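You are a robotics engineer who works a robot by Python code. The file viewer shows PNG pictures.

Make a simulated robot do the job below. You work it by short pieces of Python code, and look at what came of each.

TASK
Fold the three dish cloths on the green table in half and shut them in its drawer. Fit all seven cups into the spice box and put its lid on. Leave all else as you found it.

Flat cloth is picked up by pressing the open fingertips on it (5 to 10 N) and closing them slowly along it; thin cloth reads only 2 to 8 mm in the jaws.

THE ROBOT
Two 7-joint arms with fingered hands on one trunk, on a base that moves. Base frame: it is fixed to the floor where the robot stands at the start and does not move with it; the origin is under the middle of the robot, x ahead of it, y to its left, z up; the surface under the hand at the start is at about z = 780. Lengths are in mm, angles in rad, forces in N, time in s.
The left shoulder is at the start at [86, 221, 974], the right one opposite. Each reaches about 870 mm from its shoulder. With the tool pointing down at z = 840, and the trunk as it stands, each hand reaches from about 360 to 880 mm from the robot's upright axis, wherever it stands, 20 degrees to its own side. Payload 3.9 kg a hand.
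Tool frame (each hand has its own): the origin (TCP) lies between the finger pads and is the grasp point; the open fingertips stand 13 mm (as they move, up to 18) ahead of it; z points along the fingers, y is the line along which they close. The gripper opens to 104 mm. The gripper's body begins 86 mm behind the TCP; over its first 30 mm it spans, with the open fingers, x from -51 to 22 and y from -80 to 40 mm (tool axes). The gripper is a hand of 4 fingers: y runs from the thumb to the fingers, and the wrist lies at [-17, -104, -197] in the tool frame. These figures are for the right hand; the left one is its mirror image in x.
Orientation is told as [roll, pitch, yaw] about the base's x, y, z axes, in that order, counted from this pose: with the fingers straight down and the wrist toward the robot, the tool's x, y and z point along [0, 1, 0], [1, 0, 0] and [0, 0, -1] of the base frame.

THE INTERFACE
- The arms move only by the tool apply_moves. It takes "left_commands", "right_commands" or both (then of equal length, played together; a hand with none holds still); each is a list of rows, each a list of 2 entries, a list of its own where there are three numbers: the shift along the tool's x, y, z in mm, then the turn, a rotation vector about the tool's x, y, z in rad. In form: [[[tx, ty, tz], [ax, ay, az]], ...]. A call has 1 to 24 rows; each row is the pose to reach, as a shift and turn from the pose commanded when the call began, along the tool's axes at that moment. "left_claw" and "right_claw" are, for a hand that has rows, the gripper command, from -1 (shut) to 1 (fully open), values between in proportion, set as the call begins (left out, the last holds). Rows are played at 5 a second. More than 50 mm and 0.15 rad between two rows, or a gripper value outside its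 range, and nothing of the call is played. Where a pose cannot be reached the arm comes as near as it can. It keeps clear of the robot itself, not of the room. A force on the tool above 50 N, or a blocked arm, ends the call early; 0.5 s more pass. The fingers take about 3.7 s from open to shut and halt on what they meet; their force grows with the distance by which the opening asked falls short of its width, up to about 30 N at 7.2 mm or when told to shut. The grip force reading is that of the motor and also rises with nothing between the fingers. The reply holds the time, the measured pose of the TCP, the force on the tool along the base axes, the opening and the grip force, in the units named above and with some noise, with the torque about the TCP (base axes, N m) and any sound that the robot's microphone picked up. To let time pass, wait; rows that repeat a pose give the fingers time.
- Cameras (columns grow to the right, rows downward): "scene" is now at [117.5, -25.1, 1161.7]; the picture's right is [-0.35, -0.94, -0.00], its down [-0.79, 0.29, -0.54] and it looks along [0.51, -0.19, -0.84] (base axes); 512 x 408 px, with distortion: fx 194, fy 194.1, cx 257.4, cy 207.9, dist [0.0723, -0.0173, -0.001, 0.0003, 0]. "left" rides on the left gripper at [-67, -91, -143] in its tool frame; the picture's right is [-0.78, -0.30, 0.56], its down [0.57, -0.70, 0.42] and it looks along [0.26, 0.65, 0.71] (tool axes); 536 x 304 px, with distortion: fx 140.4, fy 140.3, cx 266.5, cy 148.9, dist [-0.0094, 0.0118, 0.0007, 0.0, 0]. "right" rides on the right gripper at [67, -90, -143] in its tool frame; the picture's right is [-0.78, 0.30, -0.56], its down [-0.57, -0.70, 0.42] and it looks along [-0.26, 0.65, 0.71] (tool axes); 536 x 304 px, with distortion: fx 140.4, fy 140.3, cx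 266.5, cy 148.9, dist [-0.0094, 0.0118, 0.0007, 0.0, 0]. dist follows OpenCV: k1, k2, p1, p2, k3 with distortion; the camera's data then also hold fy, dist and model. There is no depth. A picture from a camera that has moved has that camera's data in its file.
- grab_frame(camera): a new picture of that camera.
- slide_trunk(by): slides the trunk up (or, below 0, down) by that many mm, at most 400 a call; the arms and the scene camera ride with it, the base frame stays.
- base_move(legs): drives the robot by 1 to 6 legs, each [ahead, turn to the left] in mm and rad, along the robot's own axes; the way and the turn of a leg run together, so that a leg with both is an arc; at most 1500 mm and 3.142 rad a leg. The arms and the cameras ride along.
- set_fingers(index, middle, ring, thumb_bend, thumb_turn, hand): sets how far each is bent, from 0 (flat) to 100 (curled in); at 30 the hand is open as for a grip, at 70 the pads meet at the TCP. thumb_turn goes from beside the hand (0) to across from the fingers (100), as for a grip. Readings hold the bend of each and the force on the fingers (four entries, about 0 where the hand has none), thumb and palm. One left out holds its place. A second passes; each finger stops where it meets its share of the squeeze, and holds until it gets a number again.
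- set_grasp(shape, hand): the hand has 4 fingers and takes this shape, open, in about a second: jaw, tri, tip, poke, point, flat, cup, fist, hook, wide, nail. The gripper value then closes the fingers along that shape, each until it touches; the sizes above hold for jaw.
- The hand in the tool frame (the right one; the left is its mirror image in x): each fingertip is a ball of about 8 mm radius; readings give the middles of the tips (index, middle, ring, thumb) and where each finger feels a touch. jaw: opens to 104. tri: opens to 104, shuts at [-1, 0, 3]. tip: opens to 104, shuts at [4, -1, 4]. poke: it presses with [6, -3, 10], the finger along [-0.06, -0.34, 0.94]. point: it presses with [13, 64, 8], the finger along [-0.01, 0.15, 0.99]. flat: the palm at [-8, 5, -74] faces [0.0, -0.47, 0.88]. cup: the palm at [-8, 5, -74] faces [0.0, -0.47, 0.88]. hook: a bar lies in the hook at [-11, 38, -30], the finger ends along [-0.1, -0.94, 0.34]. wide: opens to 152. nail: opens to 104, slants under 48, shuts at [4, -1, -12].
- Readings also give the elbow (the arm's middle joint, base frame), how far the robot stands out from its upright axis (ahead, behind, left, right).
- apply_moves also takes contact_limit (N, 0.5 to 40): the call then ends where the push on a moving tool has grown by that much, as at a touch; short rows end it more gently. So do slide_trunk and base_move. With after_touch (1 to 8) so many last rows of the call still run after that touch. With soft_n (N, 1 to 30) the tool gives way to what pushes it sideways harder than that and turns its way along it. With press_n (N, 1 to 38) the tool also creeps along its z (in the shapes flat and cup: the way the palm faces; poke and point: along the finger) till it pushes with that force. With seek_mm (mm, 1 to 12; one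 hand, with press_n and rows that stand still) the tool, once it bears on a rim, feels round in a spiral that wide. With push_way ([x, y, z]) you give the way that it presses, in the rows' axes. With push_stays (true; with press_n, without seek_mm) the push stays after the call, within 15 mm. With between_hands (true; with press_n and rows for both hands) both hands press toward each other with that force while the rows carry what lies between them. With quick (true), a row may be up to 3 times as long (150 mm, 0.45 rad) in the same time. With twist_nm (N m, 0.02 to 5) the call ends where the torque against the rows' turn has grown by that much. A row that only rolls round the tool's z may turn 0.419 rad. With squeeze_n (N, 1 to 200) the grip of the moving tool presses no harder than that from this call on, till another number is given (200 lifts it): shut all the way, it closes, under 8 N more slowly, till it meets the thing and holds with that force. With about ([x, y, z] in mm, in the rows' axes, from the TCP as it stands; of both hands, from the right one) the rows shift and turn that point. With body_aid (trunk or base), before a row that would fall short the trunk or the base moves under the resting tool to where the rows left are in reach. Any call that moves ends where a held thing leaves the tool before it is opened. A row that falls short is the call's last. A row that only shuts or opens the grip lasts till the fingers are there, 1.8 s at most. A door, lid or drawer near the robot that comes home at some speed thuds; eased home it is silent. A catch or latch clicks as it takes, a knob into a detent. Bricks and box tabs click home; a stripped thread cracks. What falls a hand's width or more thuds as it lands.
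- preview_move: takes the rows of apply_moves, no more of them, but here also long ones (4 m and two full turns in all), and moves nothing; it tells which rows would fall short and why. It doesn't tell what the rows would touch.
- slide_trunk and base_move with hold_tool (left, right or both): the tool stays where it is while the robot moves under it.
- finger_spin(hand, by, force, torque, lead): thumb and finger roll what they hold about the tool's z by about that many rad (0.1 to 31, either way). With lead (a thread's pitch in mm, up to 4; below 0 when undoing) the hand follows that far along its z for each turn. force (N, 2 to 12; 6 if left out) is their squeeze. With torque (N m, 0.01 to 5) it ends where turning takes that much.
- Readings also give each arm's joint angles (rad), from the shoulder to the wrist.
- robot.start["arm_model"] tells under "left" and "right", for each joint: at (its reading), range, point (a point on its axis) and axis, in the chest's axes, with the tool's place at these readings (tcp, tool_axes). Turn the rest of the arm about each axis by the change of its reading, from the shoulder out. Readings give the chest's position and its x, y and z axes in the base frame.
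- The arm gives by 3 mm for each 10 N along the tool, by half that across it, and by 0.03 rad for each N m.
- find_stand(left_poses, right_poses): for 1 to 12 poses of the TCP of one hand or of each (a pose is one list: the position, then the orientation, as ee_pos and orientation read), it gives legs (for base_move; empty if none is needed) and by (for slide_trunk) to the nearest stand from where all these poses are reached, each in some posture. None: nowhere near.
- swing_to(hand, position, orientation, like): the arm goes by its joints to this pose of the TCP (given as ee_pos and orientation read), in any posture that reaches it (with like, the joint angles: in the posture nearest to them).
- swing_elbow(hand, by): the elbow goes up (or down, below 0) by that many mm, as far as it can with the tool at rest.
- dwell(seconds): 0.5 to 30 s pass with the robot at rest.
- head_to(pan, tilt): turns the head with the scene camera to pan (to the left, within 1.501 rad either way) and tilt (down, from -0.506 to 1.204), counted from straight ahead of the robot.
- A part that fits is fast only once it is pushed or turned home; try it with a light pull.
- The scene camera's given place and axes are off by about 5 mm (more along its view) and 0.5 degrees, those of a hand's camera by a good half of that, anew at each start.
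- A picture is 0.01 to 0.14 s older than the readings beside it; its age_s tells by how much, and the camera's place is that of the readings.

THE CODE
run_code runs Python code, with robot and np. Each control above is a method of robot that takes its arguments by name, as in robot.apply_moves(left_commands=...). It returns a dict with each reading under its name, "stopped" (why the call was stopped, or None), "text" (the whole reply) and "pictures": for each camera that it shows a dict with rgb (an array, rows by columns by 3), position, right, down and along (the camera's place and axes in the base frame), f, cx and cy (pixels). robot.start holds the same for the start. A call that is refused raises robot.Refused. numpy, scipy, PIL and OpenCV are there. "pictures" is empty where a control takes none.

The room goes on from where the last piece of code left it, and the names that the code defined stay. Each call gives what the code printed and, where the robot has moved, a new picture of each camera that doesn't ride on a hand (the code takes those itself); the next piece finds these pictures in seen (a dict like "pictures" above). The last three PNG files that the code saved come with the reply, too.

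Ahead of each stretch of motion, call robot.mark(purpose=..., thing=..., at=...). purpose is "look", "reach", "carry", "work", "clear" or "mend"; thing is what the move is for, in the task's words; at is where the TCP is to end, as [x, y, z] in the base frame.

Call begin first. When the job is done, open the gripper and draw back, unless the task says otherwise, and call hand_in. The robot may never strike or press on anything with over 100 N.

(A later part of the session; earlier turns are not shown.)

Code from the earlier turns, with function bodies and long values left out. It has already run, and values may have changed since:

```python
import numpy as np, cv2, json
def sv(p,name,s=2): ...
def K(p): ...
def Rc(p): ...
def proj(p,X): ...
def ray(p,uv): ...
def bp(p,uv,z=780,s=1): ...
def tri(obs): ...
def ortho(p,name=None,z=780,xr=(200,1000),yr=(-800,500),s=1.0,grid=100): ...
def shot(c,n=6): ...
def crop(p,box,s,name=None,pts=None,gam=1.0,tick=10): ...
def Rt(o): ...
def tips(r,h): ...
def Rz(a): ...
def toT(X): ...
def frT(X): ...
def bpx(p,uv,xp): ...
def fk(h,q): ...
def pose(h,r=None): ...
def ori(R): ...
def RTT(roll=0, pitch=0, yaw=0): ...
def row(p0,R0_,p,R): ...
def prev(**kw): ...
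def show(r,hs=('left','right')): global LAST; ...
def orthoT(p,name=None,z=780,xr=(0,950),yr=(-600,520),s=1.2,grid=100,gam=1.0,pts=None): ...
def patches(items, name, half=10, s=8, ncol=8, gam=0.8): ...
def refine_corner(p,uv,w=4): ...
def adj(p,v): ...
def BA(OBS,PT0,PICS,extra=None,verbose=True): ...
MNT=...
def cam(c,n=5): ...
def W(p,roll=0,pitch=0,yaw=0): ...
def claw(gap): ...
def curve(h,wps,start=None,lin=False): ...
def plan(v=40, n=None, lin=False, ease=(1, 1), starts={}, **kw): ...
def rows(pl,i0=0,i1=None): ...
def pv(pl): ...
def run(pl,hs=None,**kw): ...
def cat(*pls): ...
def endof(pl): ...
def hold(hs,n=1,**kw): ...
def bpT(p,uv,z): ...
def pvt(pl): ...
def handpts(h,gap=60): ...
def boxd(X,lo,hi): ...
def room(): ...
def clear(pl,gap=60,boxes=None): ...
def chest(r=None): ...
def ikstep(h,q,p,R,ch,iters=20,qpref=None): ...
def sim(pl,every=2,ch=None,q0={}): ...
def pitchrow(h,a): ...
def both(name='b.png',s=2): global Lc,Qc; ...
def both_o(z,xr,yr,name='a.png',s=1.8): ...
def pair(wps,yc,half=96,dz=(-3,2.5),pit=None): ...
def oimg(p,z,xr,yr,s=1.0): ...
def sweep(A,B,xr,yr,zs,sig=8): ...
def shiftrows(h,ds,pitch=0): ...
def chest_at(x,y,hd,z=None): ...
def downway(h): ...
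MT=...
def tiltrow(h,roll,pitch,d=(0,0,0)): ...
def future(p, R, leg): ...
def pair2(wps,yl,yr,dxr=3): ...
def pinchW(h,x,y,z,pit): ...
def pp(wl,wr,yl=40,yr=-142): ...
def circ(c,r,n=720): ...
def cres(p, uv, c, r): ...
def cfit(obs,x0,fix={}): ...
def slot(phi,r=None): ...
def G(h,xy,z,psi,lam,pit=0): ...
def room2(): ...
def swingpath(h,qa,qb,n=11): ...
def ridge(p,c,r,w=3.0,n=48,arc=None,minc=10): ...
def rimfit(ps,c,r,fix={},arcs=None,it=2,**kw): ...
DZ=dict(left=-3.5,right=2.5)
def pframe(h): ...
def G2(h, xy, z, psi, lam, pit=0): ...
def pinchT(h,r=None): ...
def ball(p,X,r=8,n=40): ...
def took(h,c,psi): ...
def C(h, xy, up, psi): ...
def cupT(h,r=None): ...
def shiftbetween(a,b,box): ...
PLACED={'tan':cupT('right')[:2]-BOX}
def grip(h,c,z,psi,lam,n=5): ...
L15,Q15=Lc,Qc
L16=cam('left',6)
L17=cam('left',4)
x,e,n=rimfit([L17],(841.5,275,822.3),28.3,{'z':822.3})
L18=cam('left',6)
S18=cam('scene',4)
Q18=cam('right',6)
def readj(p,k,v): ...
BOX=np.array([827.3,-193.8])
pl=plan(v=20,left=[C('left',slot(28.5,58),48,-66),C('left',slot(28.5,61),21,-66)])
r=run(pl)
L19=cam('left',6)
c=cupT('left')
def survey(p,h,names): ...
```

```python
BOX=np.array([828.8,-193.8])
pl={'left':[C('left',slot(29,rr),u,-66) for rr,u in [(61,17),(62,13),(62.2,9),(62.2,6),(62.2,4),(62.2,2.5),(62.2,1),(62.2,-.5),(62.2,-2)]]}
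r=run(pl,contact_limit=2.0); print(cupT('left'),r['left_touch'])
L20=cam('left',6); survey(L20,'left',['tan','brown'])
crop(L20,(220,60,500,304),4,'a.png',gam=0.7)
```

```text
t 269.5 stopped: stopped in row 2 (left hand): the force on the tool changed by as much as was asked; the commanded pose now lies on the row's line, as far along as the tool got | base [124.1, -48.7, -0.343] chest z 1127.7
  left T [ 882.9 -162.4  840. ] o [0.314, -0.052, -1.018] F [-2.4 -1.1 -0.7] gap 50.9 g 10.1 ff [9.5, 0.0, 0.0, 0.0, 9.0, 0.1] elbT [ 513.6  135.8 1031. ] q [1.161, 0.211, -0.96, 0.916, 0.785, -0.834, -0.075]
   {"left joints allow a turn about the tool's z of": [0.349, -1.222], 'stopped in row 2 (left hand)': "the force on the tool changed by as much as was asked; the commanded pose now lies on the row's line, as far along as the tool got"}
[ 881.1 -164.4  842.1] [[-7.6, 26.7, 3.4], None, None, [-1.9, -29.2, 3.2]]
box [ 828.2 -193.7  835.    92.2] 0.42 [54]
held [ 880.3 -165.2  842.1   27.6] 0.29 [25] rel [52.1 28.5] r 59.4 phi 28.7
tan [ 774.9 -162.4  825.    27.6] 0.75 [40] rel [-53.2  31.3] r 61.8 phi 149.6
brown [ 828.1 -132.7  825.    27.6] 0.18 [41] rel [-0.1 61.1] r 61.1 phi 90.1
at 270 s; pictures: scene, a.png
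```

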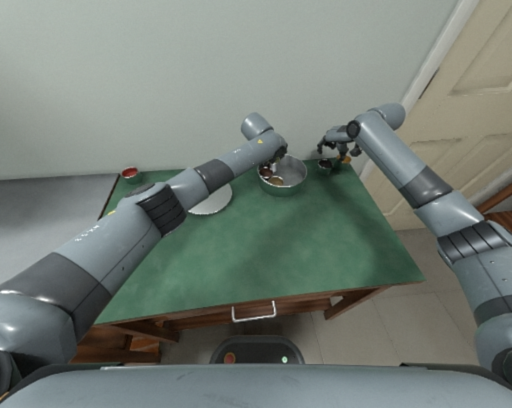

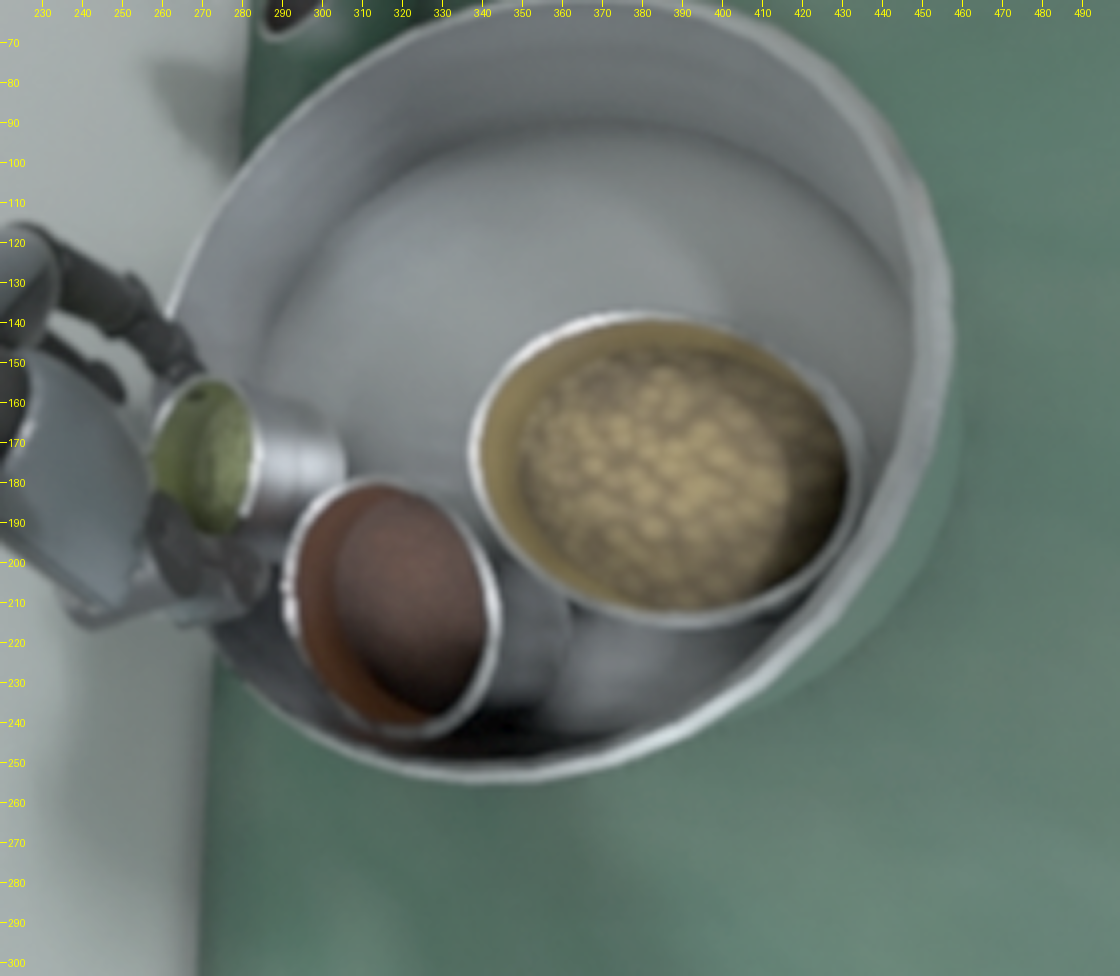

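```python
xy=(880.1,-165.0)
pl={'left':[C('left',xy,u,-66) for u in (17,13,9,6,4,2.5,1,-.5,-2)]}
r=run(pl,contact_limit=2.5); print(cupT('left'),r['left_touch'],MT(r))
L20=cam('left',6); survey(L20,'left',['tan','brown'])
crop(L20,(220,60,500,304),4,'a.png',gam=0.7)
```

```text
t 271.7 stopped: stopped in row 8 (left hand): the force on the tool changed by as much as was asked; the commanded pose now lies on the row's line, as far along as the tool got | base [124.1, -48.7, -0.343] chest z 1127.8
  left T [ 882.5 -162.5  822.8] o [0.307, -0.047, -1.018] F [-1.2 -0.1  0.9] gap 50.8 g 9.7 ff [9.2, 0.1, 0.0, 0.0, 9.3, 0.1] elbT [ 511.1  129.3 1026.9] q [1.154, 0.185, -0.969, 0.866, 0.792, -0.803, -0.093]
   {"left joints allow a turn about the tool's z of": [0.349, -1.222], 'stopped in row 8 (left hand)': "the force on the tool changed by as much as was asked; the commanded pose now lies on the row's line, as far along as the tool got"}
[ 880.8 -164.5  824.9] [[-7.8, 28.0, 4.4], None, None, [-0.8, -28.7, 3.3]] {'left': [0.0, -0.06, 0.01], 'right': [0.1, 0.05, 0.07]}
box [ 828.6 -193.3  835.    92.2] 0.39 [48]
held [ 880.1 -165.1  824.9   27.6] 0.27 [27] rel [51.5 28.1] r 58.7 phi 28.6
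tan [ 775.3 -162.1  825.    27.6] 0.96 [37] rel [-53.2  31.2] r 61.7 phi 149.6
brown [ 825.3 -132.8  825.    27.6] 0.32 [36] rel [-3.3 60.5] r 60.5 phi 93.1
at 272 s; pictures: scene, a.png
```

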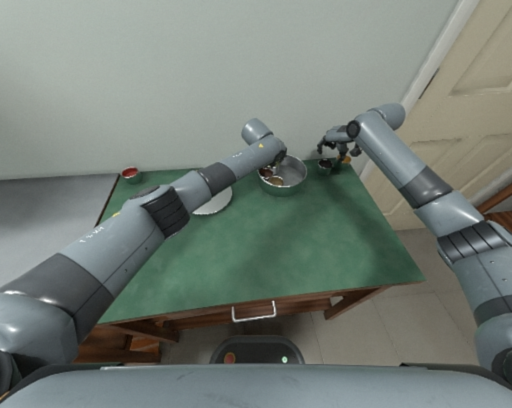

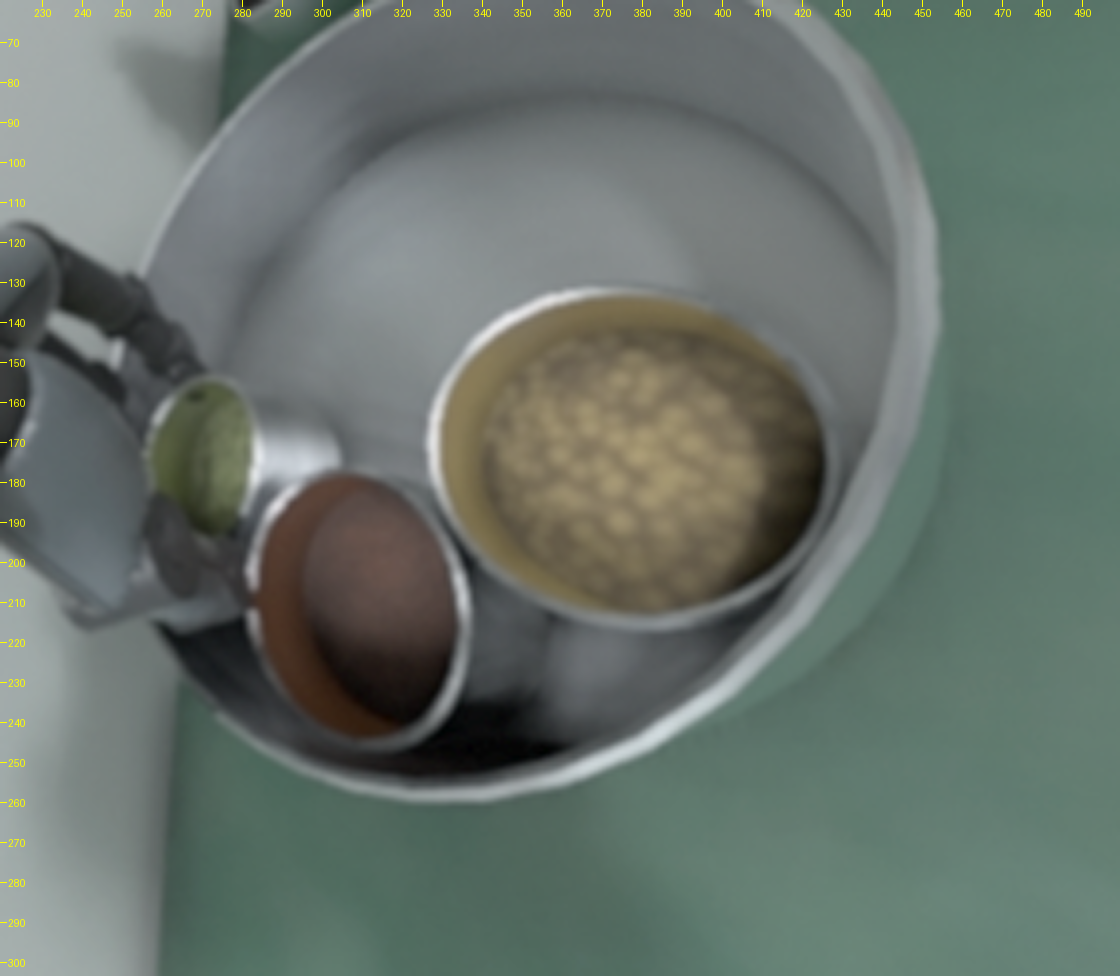

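```python
PLACED['brown']=np.array([-3,61.]); PLACED['green']=np.array([53,29.])
p,R=pose('left')
robot.mark(purpose='clear',thing='green spice cup',at=(p+[0,0,50]).tolist())
r=run({'left':[(p,R),(p+[0,0,1],R),(p+[0,0,2],R)]},left_claw=claw(61))
cb=(849.1,-379.2)
pa=plan(v=42,left=[(p+[0,0,30],R),G2('left',(850,-110),880,-62,15),G2('left',(770,130),890,-45,5),G2('left',(712,280),866,-35,-3)])
n=len(pa['left'])
pb=plan(n=n,right=[G2('right',cb,850,45,18),G2('right',cb,818.5,45,18)])
pl={**pa,**pb}; print(n,pvt(pl))
robot.mark(purpose='reach',thing='black spice cup',at=pl['right'][-1][0].tolist())
r=run(pl,right_claw=claw(73))
Q21=cam('right',6); L21=cam('left',6); S21=cam('scene',6)
m=toT(pose('right')[0]+pose('right')[1]@pframe('right')[0]); print('pinch',m)
print(rimfit([Q21],(*cb,828.3),27.4,{'z':828.3}))
print('white',rimfit([L21],(720,286,822.3),27.5,{'z':822.3},minc=3))
crop(Q21,(200,100,340,250),6,'a.png',gam=0.7)
crop(L21,(200,100,360,250),6,'c.png',gam=0.9)
crop(S21,(250,140,345,205),11,'b.png',gam=0.7)
```

```text
t 273.6 stopped: None | base [124.1, -48.7, -0.343] chest z 1127.8
  left T [ 883.3 -161.8  824.6] o [0.307, -0.047, -1.016] F [-0.4 -0.2  0.2] gap 63.4 g 0.1 ff [0.0, 0.0, 0.0, 0.0, 0.0, 0.0] elbT [ 511.7  130.5 1028. ] q [1.155, 0.188, -0.965, 0.869, 0.794, -0.808, -0.094]
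   {"left joints allow a turn about the tool's z of": [0.349, -1.222]}
15 every row is in reach
t 277.4 stopped: None | base [124.1, -48.8, -0.343] chest z 1127.3
  left T [715.2 283.4 865.3] o [-0.051, -0.005, -0.473] F [ 0.2 -0.3  0.1] gap 63.4 g 0.0 ff [0.1, 0.1, 0.0, 0.0, 0.0, 0.0] elbT [ 297.7  456.  1025.1] q [0.026, 1.211, -0.047, 2.004, 1.227, -1.049, 0.096]
  right T [ 853.9 -383.   827.7] o [-0.307, -0.052, 0.652] F [-0.3 -0.1  0.6] gap 75.1 g 0.1 ff [0.0, 0.0, 0.0, 0.0, 0.1, 0.0] elbT [ 385.5 -419.6  996. ] q [0.789, 0.698, -0.541, 1.216, 0.981, -0.93, -0.506]
   {"left joints allow a turn about the tool's z of": [3.142, -2.618], "right joints allow a turn about the tool's z of": [2.269, -0.698]}
pinch [ 849.2 -378.5  821.7]
(array([ 848.2, -379.1,  828.3,   27. ]), 0.1, [18])
white (array([719.9, 286.3, 822.3,  27.5]), 0.14, [12])
at 277 s; pictures: scene, a.png, c.png, b.png
```

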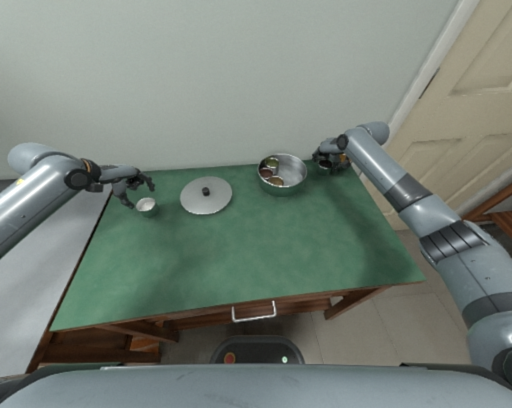

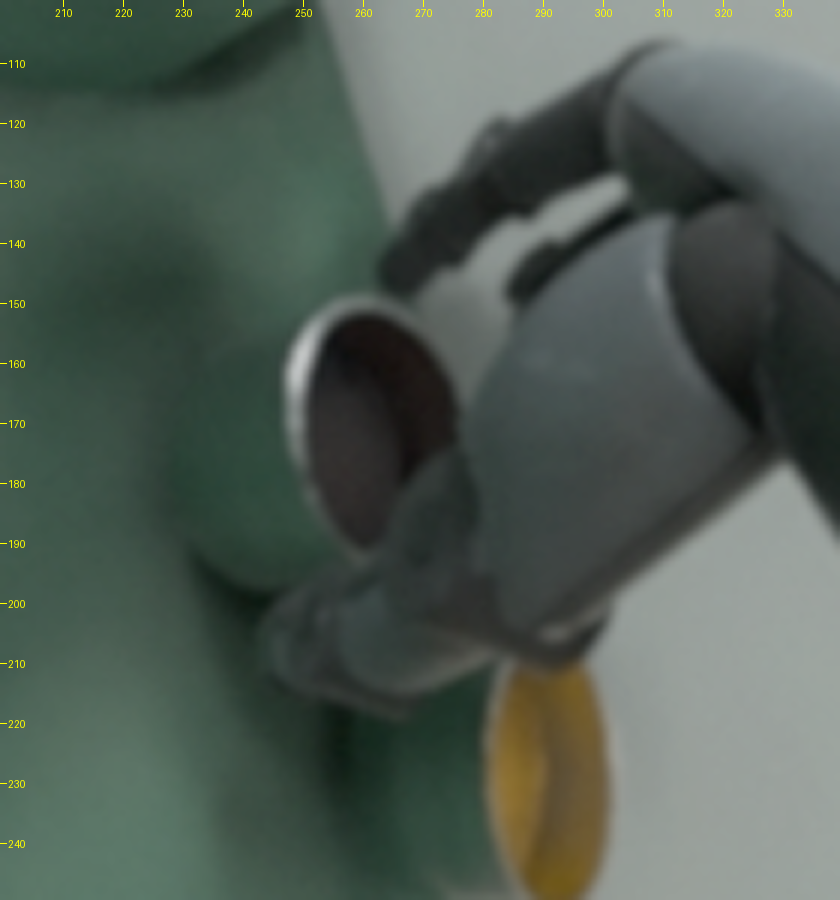

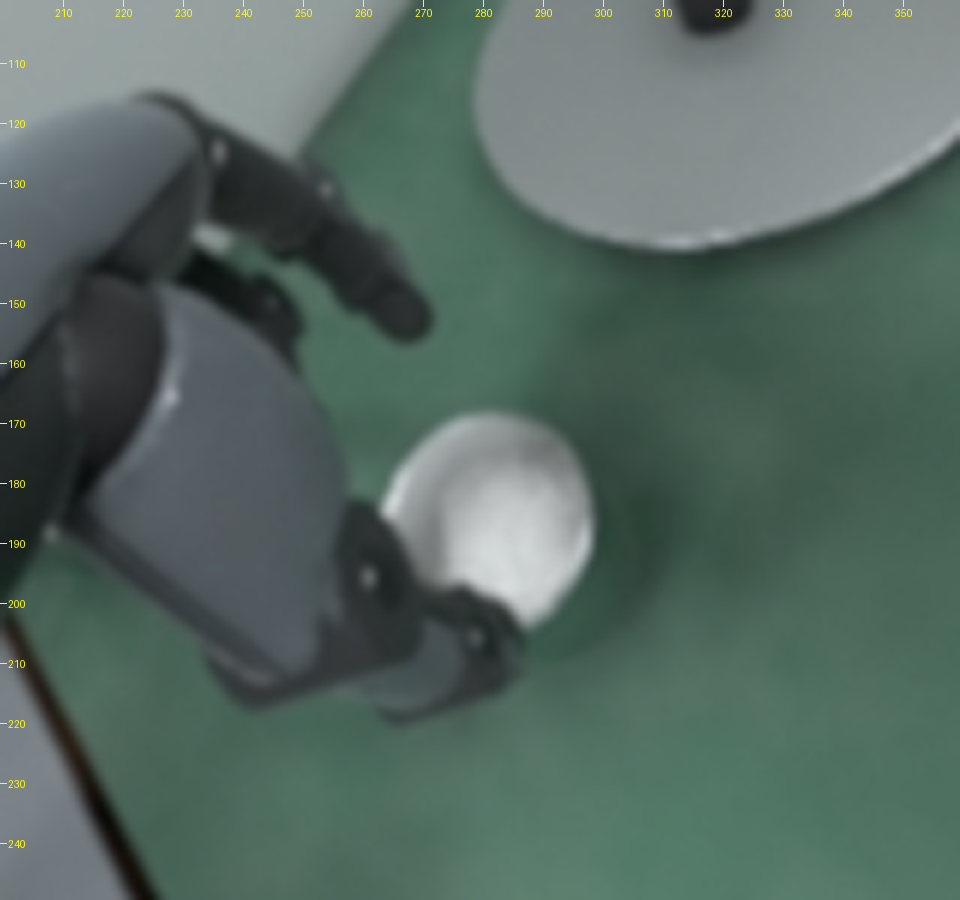

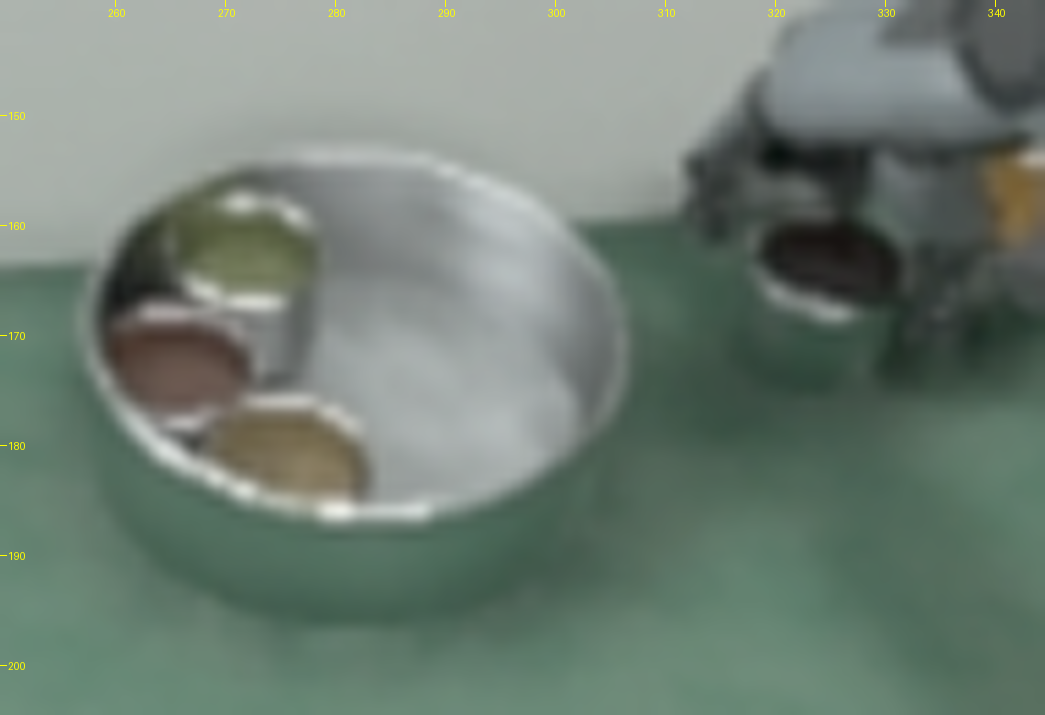

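```python
print('orange',rimfit([Q21],(872,-463,828.3),27.4,{'z':828.3,'r':27.4},minc=4))
r=grip('right',(848.5,-379),818.5,45,18)
assert r['right_grip_force']>7 and r['right_finger_gap']>47
Q22=cam('right',4); x,e,n=rimfit([Q22],(848.5,-379,828.3),27.4,{'z':828.3,'r':27.3}); print(x,e,n)
took('right',(x[0],x[1],828.3),45)
BOX=np.array([823.,-196])
pl=plan(v=26,right=[C('right',(849,-377),34,45),C('right',(855,-335),73,48),C('right',slot(-30,56),76,55)])
print(len(pl['right']),pvt(pl))
robot.mark(purpose='carry',thing='black spice cup',at=C('right',slot(-30,61),3,55)[0].tolist())
r=run(pl); print(cupT('right'),r['right_touch'])
Q23=cam('right',6)
B=survey(Q23,'right',['tan','brown','green'])
crop(Q23,(60,60,340,304),4,'a.png',gam=0.7)
orthoT(Q23,'b.png',831,(710,940),(-300,-70),4,25,gam=0.8)
```

```text
orange (array([ 870.6, -462.6,  828.3,   27.4]), 0.2, [17])
t 278.9 stopped: None | base [124.1, -48.8, -0.343] chest z 1127.3
  right T [ 853.  -384.3  826.3] o [-0.307, -0.051, 0.651] F [-0.5 -0.5  0.8] gap 50.9 g 9.7 ff [9.3, 0.0, 0.0, 0.1, 9.3, 0.0] elbT [ 384.4 -419.9  995. ] q [0.785, 0.7, -0.541, 1.218, 0.983, -0.929, -0.508]
   {"right joints allow a turn about the tool's z of": [2.269, -0.698]}
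[[10.5, 31.1, 4.0], [-11.2, -3.9, -51.5], [-29.9, -7.3, -60.1], [-1.3, -36.2, 2.3]] [[9.4, 25.6, 4.0], None, None, [-0.2, -29.5, 3.8]]
[ 847.9 -380.9  828.3   27.3] 0.08 [18]
10 every row is in reach
t 281.4 stopped: None | base [124.1, -48.8, -0.343] chest z 1127.3
  right T [ 876.7 -225.8  902.2] o [-0.316, -0.049, 0.827] F [-0.1 -0.2  0.4] gap 50.8 g 9.4 ff [9.4, 0.0, 0.0, 0.0, 9.4, 0.0] elbT [ 433.4 -368.6 1019.2] q [0.983, 0.536, -0.63, 1.265, 0.925, -1.066, -0.405]
   {"right joints allow a turn about the tool's z of": [2.269, -0.698]}
[ 871.1 -223.3  904.2] [[9.2, 25.9, 4.4], None, None, [-0.3, -30.0, 3.6]]
box [ 823.  -196.4  841.    91.7] 0.39 [56]
held [ 871.  -223.6  904.2   27.6] 0.33 [18] rel [ 48.  -27.2] r 55.2 phi -29.6
tan [ 771.7 -164.9  831.    27.6] 0.4 [45] rel [-51.4  31.4] r 60.2 phi 148.5
brown [ 821.5 -135.5  831.    27.6] 0.23 [47] rel [-1.5 60.9] r 60.9 phi 91.4
green [ 876.8 -169.6  831.    27.6] 0.3 [38] rel [53.7 26.7] r 60.0 phi 26.5
at 281 s; pictures: scene, a.png, b.png
```

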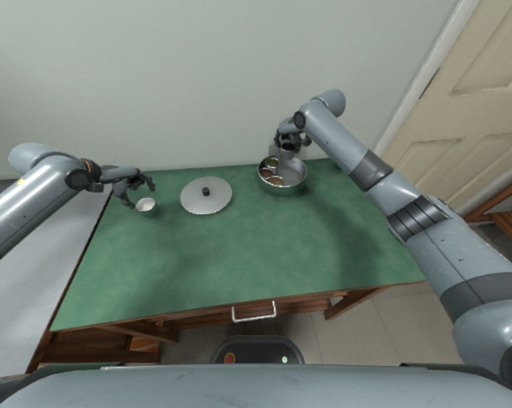

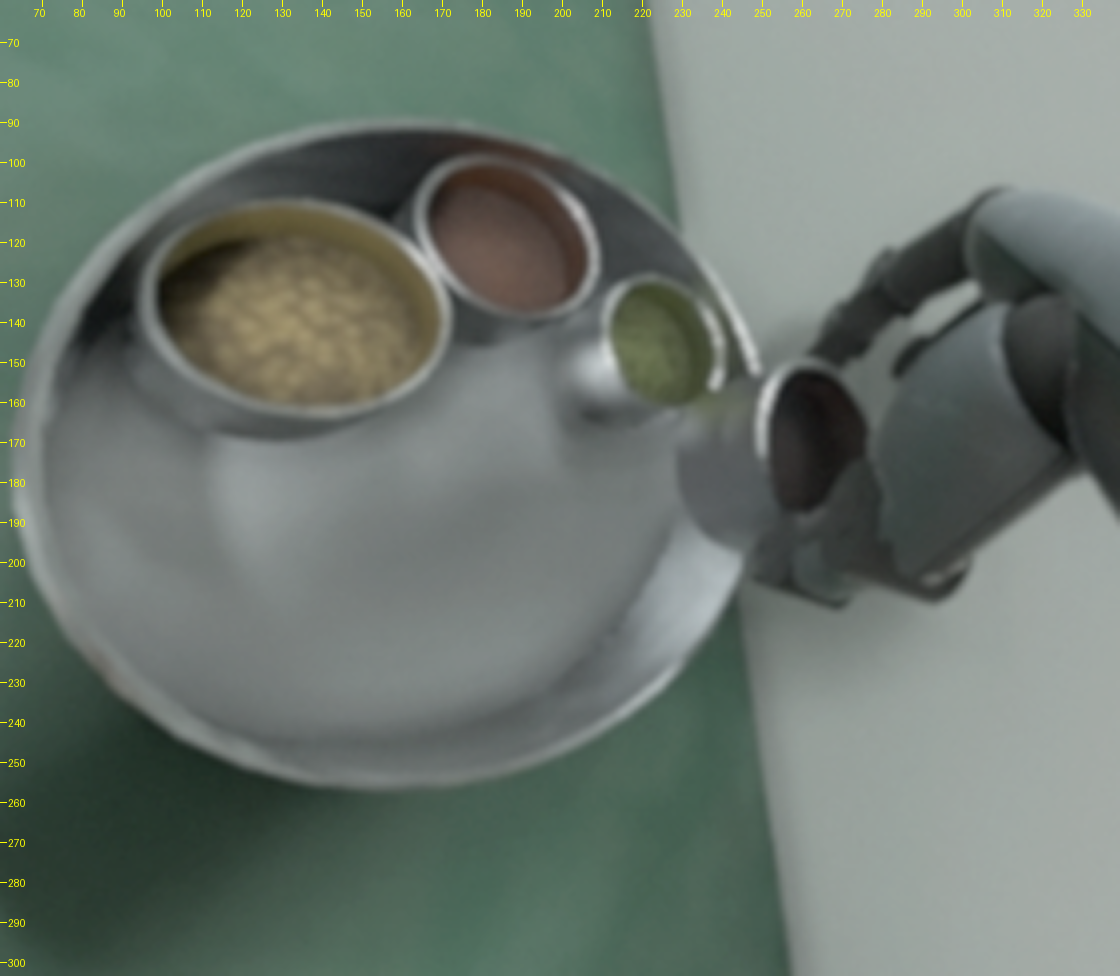

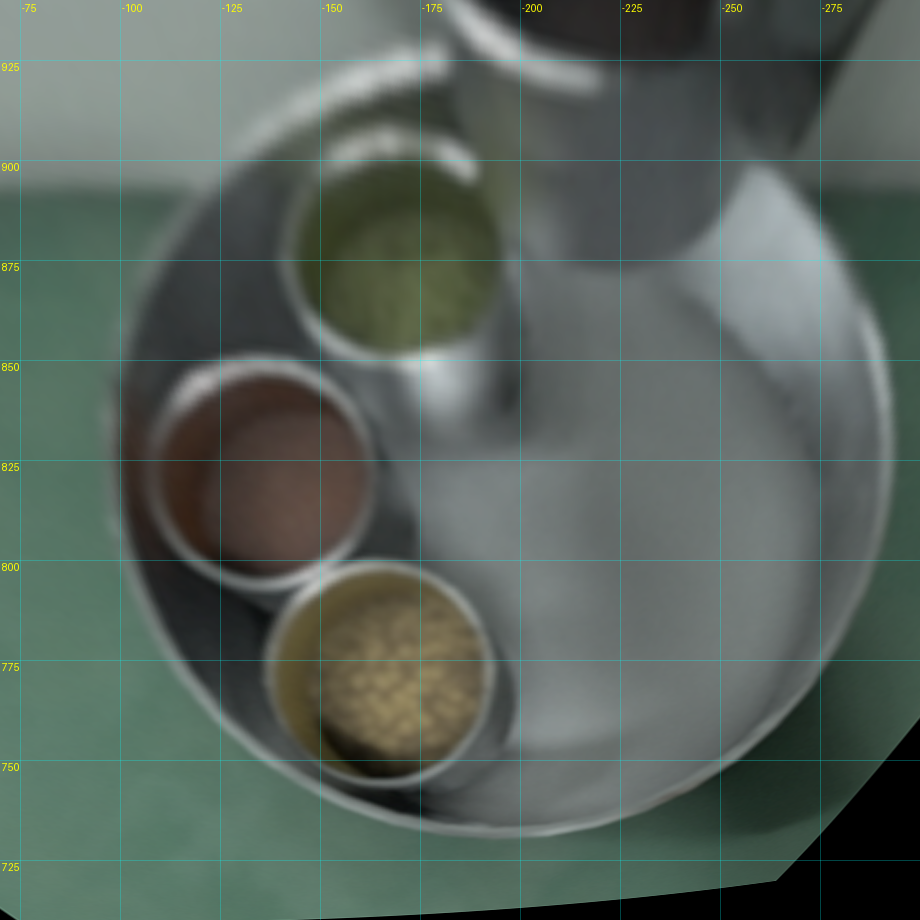

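```python
PLACED.update(tan=np.array([-51.4,31.4]),brown=np.array([-1.5,60.9]),green=np.array([53.7,26.7]))
BOX=B.copy()
pl=plan(v=20,ease=(1,0),right=[C('right',slot(-33,57),52,54),C('right',slot(-32.5,59),22,53.5)]); r=run(pl)
pl={'right':[C('right',slot(ph,rr),u,53.5) for ph,rr,u in [(-32.3,59.6,17),(-32,60,13),(-31.8,60.3,9),(-31.8,60.3,6),(-31.8,60.3,4),(-31.8,60.3,2.5),(-31.8,60.3,1),(-31.8,60.3,-.5),(-31.8,60.3,-2)]]}
r=run(pl,contact_limit=2.5); print(cupT('right'),r['right_touch'],MT(r))
Q24=cam('right',6); B=survey(Q24,'right',['tan','brown','green'])
crop(Q24,(50,40,340,304),4,'a.png',gam=0.7)
```

```text
t 282.6 stopped: None | base [124.1, -48.8, -0.343] chest z 1127.3
  right T [ 877.5 -230.3  847.6] o [-0.302, -0.05, 0.803] F [-0.1 -0.2  0.5] gap 50.8 g 9.8 ff [9.5, 0.0, 0.0, 0.0, 9.4, 0.1] elbT [ 426.5 -362.  1000. ] q [0.925, 0.499, -0.653, 1.196, 0.895, -0.972, -0.419]
   {"right joints allow a turn about the tool's z of": [2.094, -0.698]}
t 284.7 stopped: stopped in row 8 (right hand): the force on the tool changed by as much as was asked; the commanded pose now lies on the row's line, as far along as the tool got | base [124.1, -48.8, -0.343] chest z 1127.3
  right T [ 880.  -230.6  829.3] o [-0.309, -0.056, 0.801] F [-0.5 -0.2  1.4] gap 50.0 g 10.1 ff [9.8, 0.0, 0.1, 0.0, 9.6, 0.0] elbT [ 425.4 -357.1  994.9] q [0.915, 0.48, -0.665, 1.157, 0.885, -0.925, -0.436]
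   {"right joints allow a turn about the tool's z of": [2.094, -0.524], 'stopped in row 8 (right hand)': "the force on the tool changed by as much as was asked; the commanded pose now lies on the row's line, as far along as the tool got"}
[ 874.5 -228.   831.3] [[8.9, 26.6, 3.8], None, None, [-0.5, -30.2, 3.0]] {'left': [0.05, -0.03, 0.02], 'right': [0.01, 0.04, 0.02]}
box [ 823.7 -197.2  841.    91.6] 0.33 [36]
held [ 874.  -228.   831.3   27.6] 0.27 [20] rel [ 50.4 -30.7] r 59.0 phi -31.4
tan [ 771.9 -166.1  831.    27.6] 0.76 [40] rel [-51.8  31.1] r 60.4 phi 149.0
brown [ 821.2 -136.7  831.    27.6] 0.5 [46] rel [-2.5 60.5] r 60.6 phi 92.4
green [ 872.7 -165.5  831.    27.6] 0.24 [39] rel [49.1 31.8] r 58.4 phi 32.9
at 285 s; pictures: scene, a.png
```

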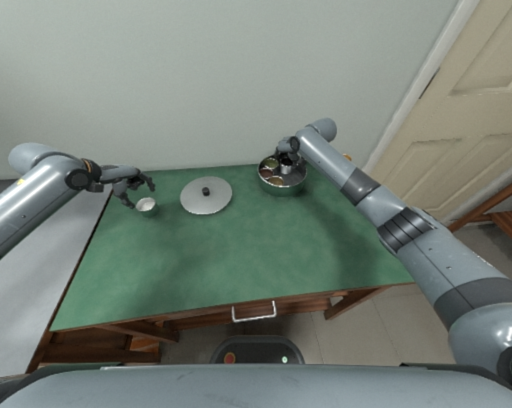

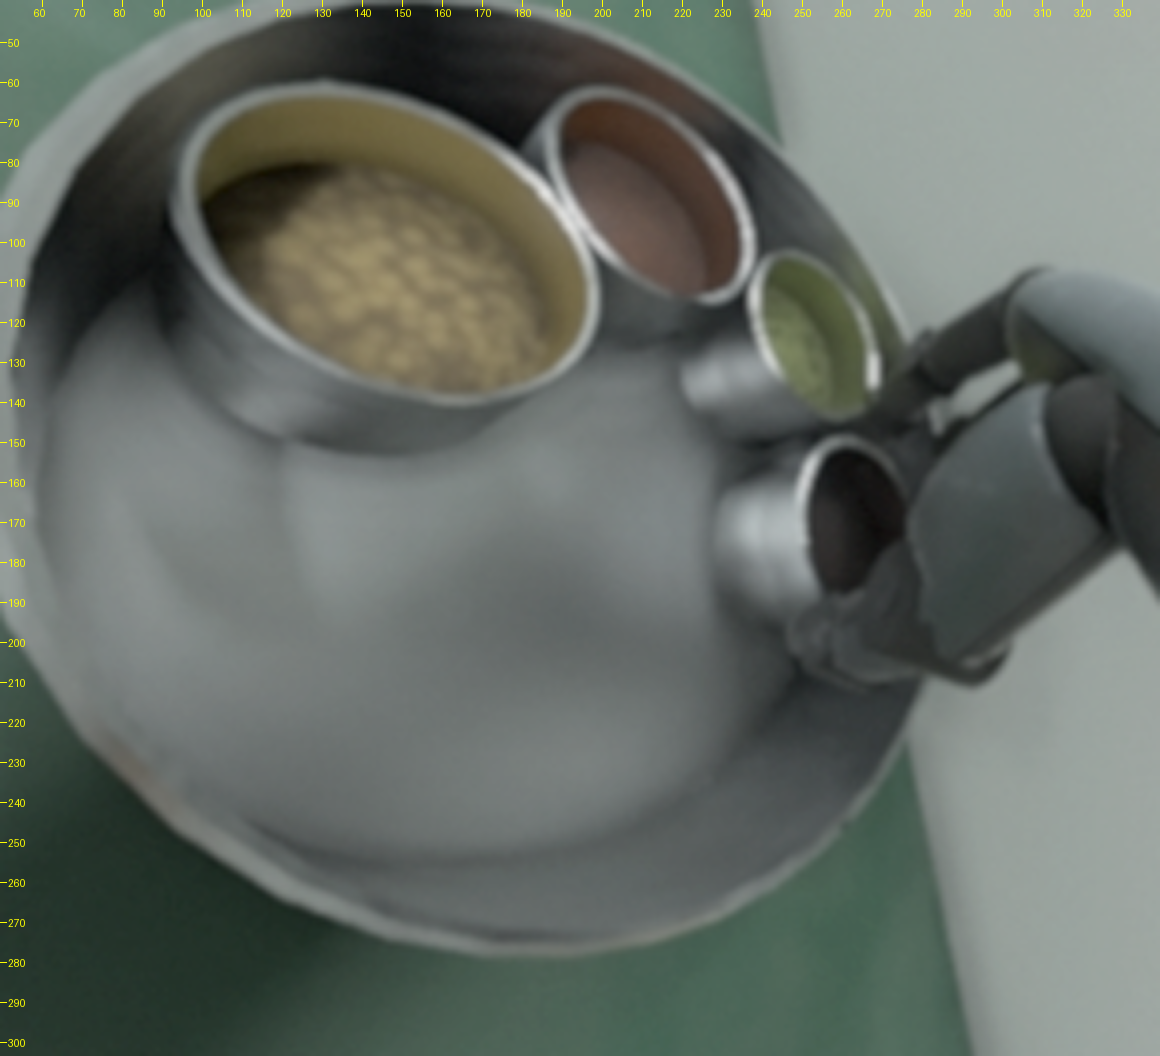

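```python
PLACED.update(brown=np.array([-2.5,60.5]),green=np.array([49.6,32]),black=np.array([51,-31.]))
p,R=pose('right'); d=R@np.array([0,-1.,0])
robot.mark(purpose='clear',thing='black spice cup',at=(p+[0,0,50]).tolist())
r=run({'right':[(p+d*.5,R),(p+d+[0,0,1],R),(p+d+[0,0,2],R)]},right_claw=claw(58))
co=(870.6,-462.6)
pl=plan(v=32,right=[(p+d+[0,0,30],R),G2('right',(868,-285),878,50,17),G2('right',(862,-440),872,40,16),G2('right',co,848,38,15)])
print(len(pl['right']),pvt(pl))
robot.mark(purpose='reach',thing='orange spice cup',at=G2('right',co,818.5,38,15)[0].tolist())
r=run(pl)
Q25=cam('right',6); S25=cam('scene',6)
print(rimfit([Q25],(*co,828.3),27.4,{'z':828.3}))
crop(Q25,(200,100,340,250),6,'a.png',gam=0.7)
crop(S25,(250,130,365,205),10,'b.png',gam=0.7)
```

```text
t 286.2 stopped: None | base [124.1, -48.8, -0.343] chest z 1127.3
  right T [ 879.1 -231.5  830.8] o [-0.309, -0.056, 0.801] F [-0.1 -0.1  0.9] gap 59.6 g 0.1 ff [0.0, 0.1, 0.0, 0.1, 0.1, 0.1] elbT [ 424.7 -358.2  995.1] q [0.911, 0.485, -0.661, 1.168, 0.885, -0.93, -0.435]
   {"right joints allow a turn about the tool's z of": [2.094, -0.524]}
11 every row is in reach
t 288.9 stopped: None | base [124.1, -48.8, -0.343] chest z 1127.3
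  right T [ 874.1 -467.6  857.2] o [-0.257, -0.044, 0.524] F [ 0.  -0.6  0.9] gap 59.6 g 0.0 ff [0.1, 0.1, 0.0, 0.1, 0.0, 0.0] elbT [ 418.5 -408.1 1037.9] q [0.97, 0.684, -0.471, 0.857, 1.084, -0.974, -0.658]
   {"right joints allow a turn about the tool's z of": [1.92, -0.175]}
(array([ 872.9, -464.8,  828.3,   27.7]), 0.29, [27])
at 289 s; pictures: scene, a.png, b.png
```

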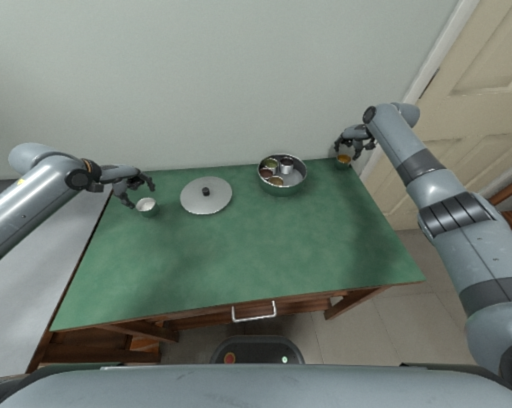

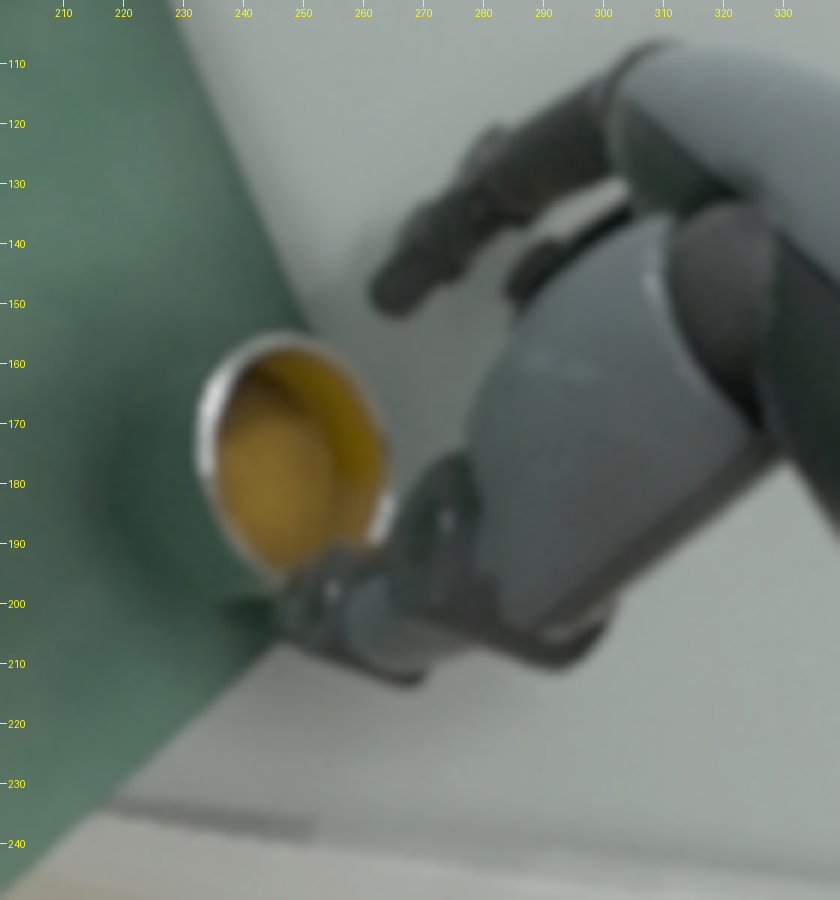

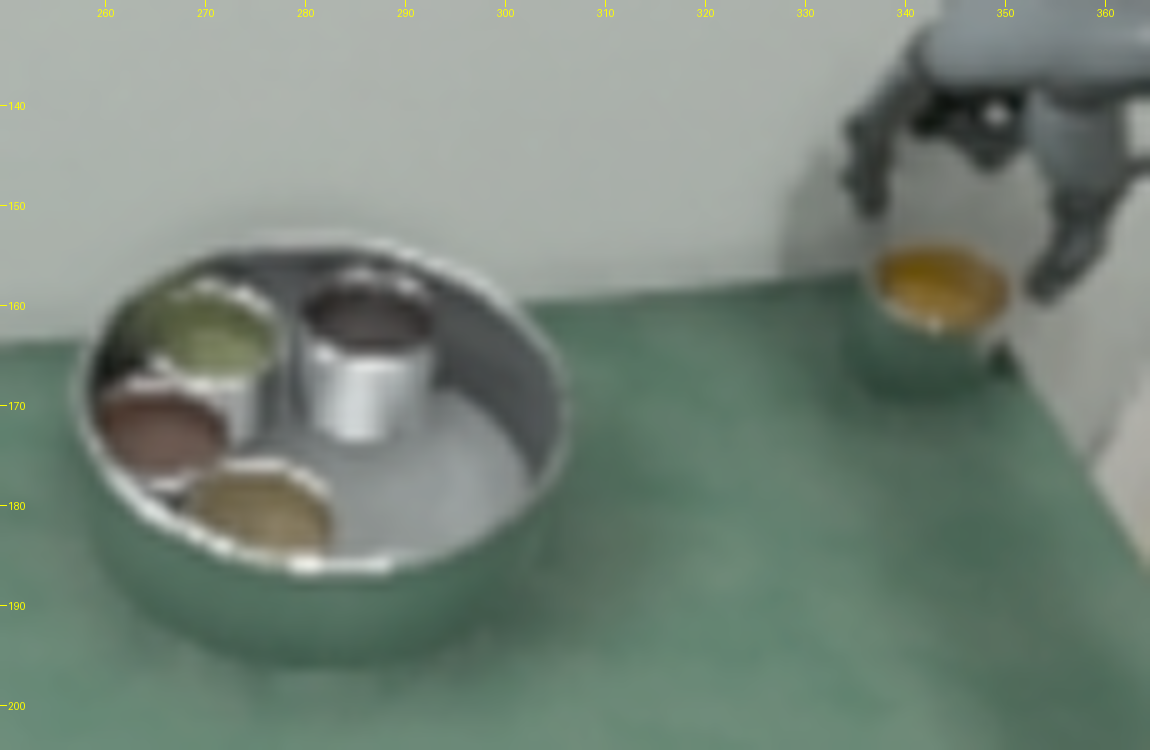

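```python
co=(872.7,-464.6)
pl=plan(n=6,right=[G2('right',co,818.5,38,13)]); print(pvt(pl))
robot.mark(purpose='reach',thing='orange spice cup',at=pl['right'][-1][0].tolist())
r=run(pl,right_claw=claw(73))
Q26=cam('right',4); x,e,n=rimfit([Q26],(*co,828.3),27.4,{'z':828.3,'r':27.4},minc=5); print(x,e,n)
assert np.hypot(x[0]-co[0],x[1]-co[1])<4 and not r['stopped']
r=grip('right',(x[0],x[1]),818.5,38,13)
assert r['right_grip_force']>7 and r['right_finger_gap']>47
Q27=cam('right',4); x,e,n=rimfit([Q27],(x[0],x[1],828.3),27.4,{'z':828.3,'r':27.4},minc=5); print(x,e,n)
took('right',(x[0],x[1],828.3),38)
BOX=np.array([826.,-197])
pl=plan(v=28,right=[C('right',(871,-461),34,37),C('right',(852,-385),73,24),C('right',slot(-91,56),76,-3)])
print(len(pl['right']),pvt(pl))
robot.mark(purpose='carry',thing='orange spice cup',at=C('right',slot(-90,60),3,-5)[0].tolist())
r=run(pl); print(cupT('right'),r['right_touch'])
Q28=cam('right',6)
B=survey(Q28,'right',['tan','brown','green','black'])
crop(Q28,(60,40,340,304),4,'a.png',gam=0.7)
orthoT(Q28,'b.png',831,(710,940),(-300,-70),4,25,gam=0.8)
```

```text
every row is in reach
t 290.5 stopped: None | base [124.1, -48.8, -0.343] chest z 1127.3
  right T [ 877.2 -470.7  826.4] o [-0.225, -0.038, 0.531] F [-0.4 -0.5  0.6] gap 73.4 g 0.0 ff [0.0, 0.1, 0.0, 0.0, 0.1, 0.0] elbT [ 435.6 -387.5 1047.1] q [1.042, 0.614, -0.475, 0.635, 1.154, -0.932, -0.799]
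   {"right joints allow a turn about the tool's z of": [1.745, 0.0]}
[ 872.5 -464.8  828.3   27.4] 0.19 [23]
t 292.0 stopped: None | base [124.1, -48.8, -0.343] chest z 1127.3
  right T [ 877.3 -470.5  826.2] o [-0.225, -0.038, 0.531] F [-0.3 -0.4  0.5] gap 50.6 g 10.6 ff [9.4, 0.0, 0.0, 0.0, 9.5, 0.0] elbT [ 435.6 -387.5 1047.1] q [1.04, 0.614, -0.475, 0.637, 1.152, -0.932, -0.798]
   {"right joints allow a turn about the tool's z of": [1.745, 0.0]}
[[10.1, 31.3, 4.1], [-10.9, -3.6, -52.5], [-30.5, -6.9, -60.8], [-1.7, -35.6, 2.6]] [[9.5, 27.6, 3.8], None, None, [-1.6, -28.9, 3.4]]
[ 873.3 -465.1  828.3   27.4] 0.11 [19]
12 every row is in reach
t 294.9 stopped: None | base [124.1, -48.7, -0.343] chest z 1127.2
  right T [ 824.9 -259.   902.7] o [-0.222, -0.042, -0.191] F [-0.  -0.4 -0.2] gap 50.2 g 9.7 ff [9.8, 0.0, 0.0, 0.0, 9.8, 0.0] elbT [ 420.4 -357.3  987. ] q [0.885, 0.473, -0.667, 1.436, 0.278, -1.499, 0.73]
   {"right joints allow a turn about the tool's z of": [1.396, -1.571]}
[ 825.5 -252.3  904.8] [[9.6, 27.8, 3.7], None, None, [0.0, -27.7, 3.0]]
box [ 827.6 -197.   841.    91.8] 0.3 [57]
held [ 826.6 -253.2  904.8   27.6] 0.79 [18] rel [ -1.  -56.3] r 56.3 phi -91.1
tan [ 776.1 -165.1  831.    27.6] 0.33 [43] rel [-51.6  31.8] r 60.6 phi 148.3
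brown [ 826.2 -135.9  831.    27.6] 0.45 [39] rel [-1.5 61.1] r 61.1 phi 91.4
green [ 878.3 -164.5  831.    27.6] 0.28 [43] rel [50.7 32.5] r 60.2 phi 32.7
black [ 880.1 -227.4  831.    27.6] 0.3 [33] rel [ 52.4 -30.4] r 60.6 phi -30.1
at 295 s; pictures: scene, a.png, b.png
```

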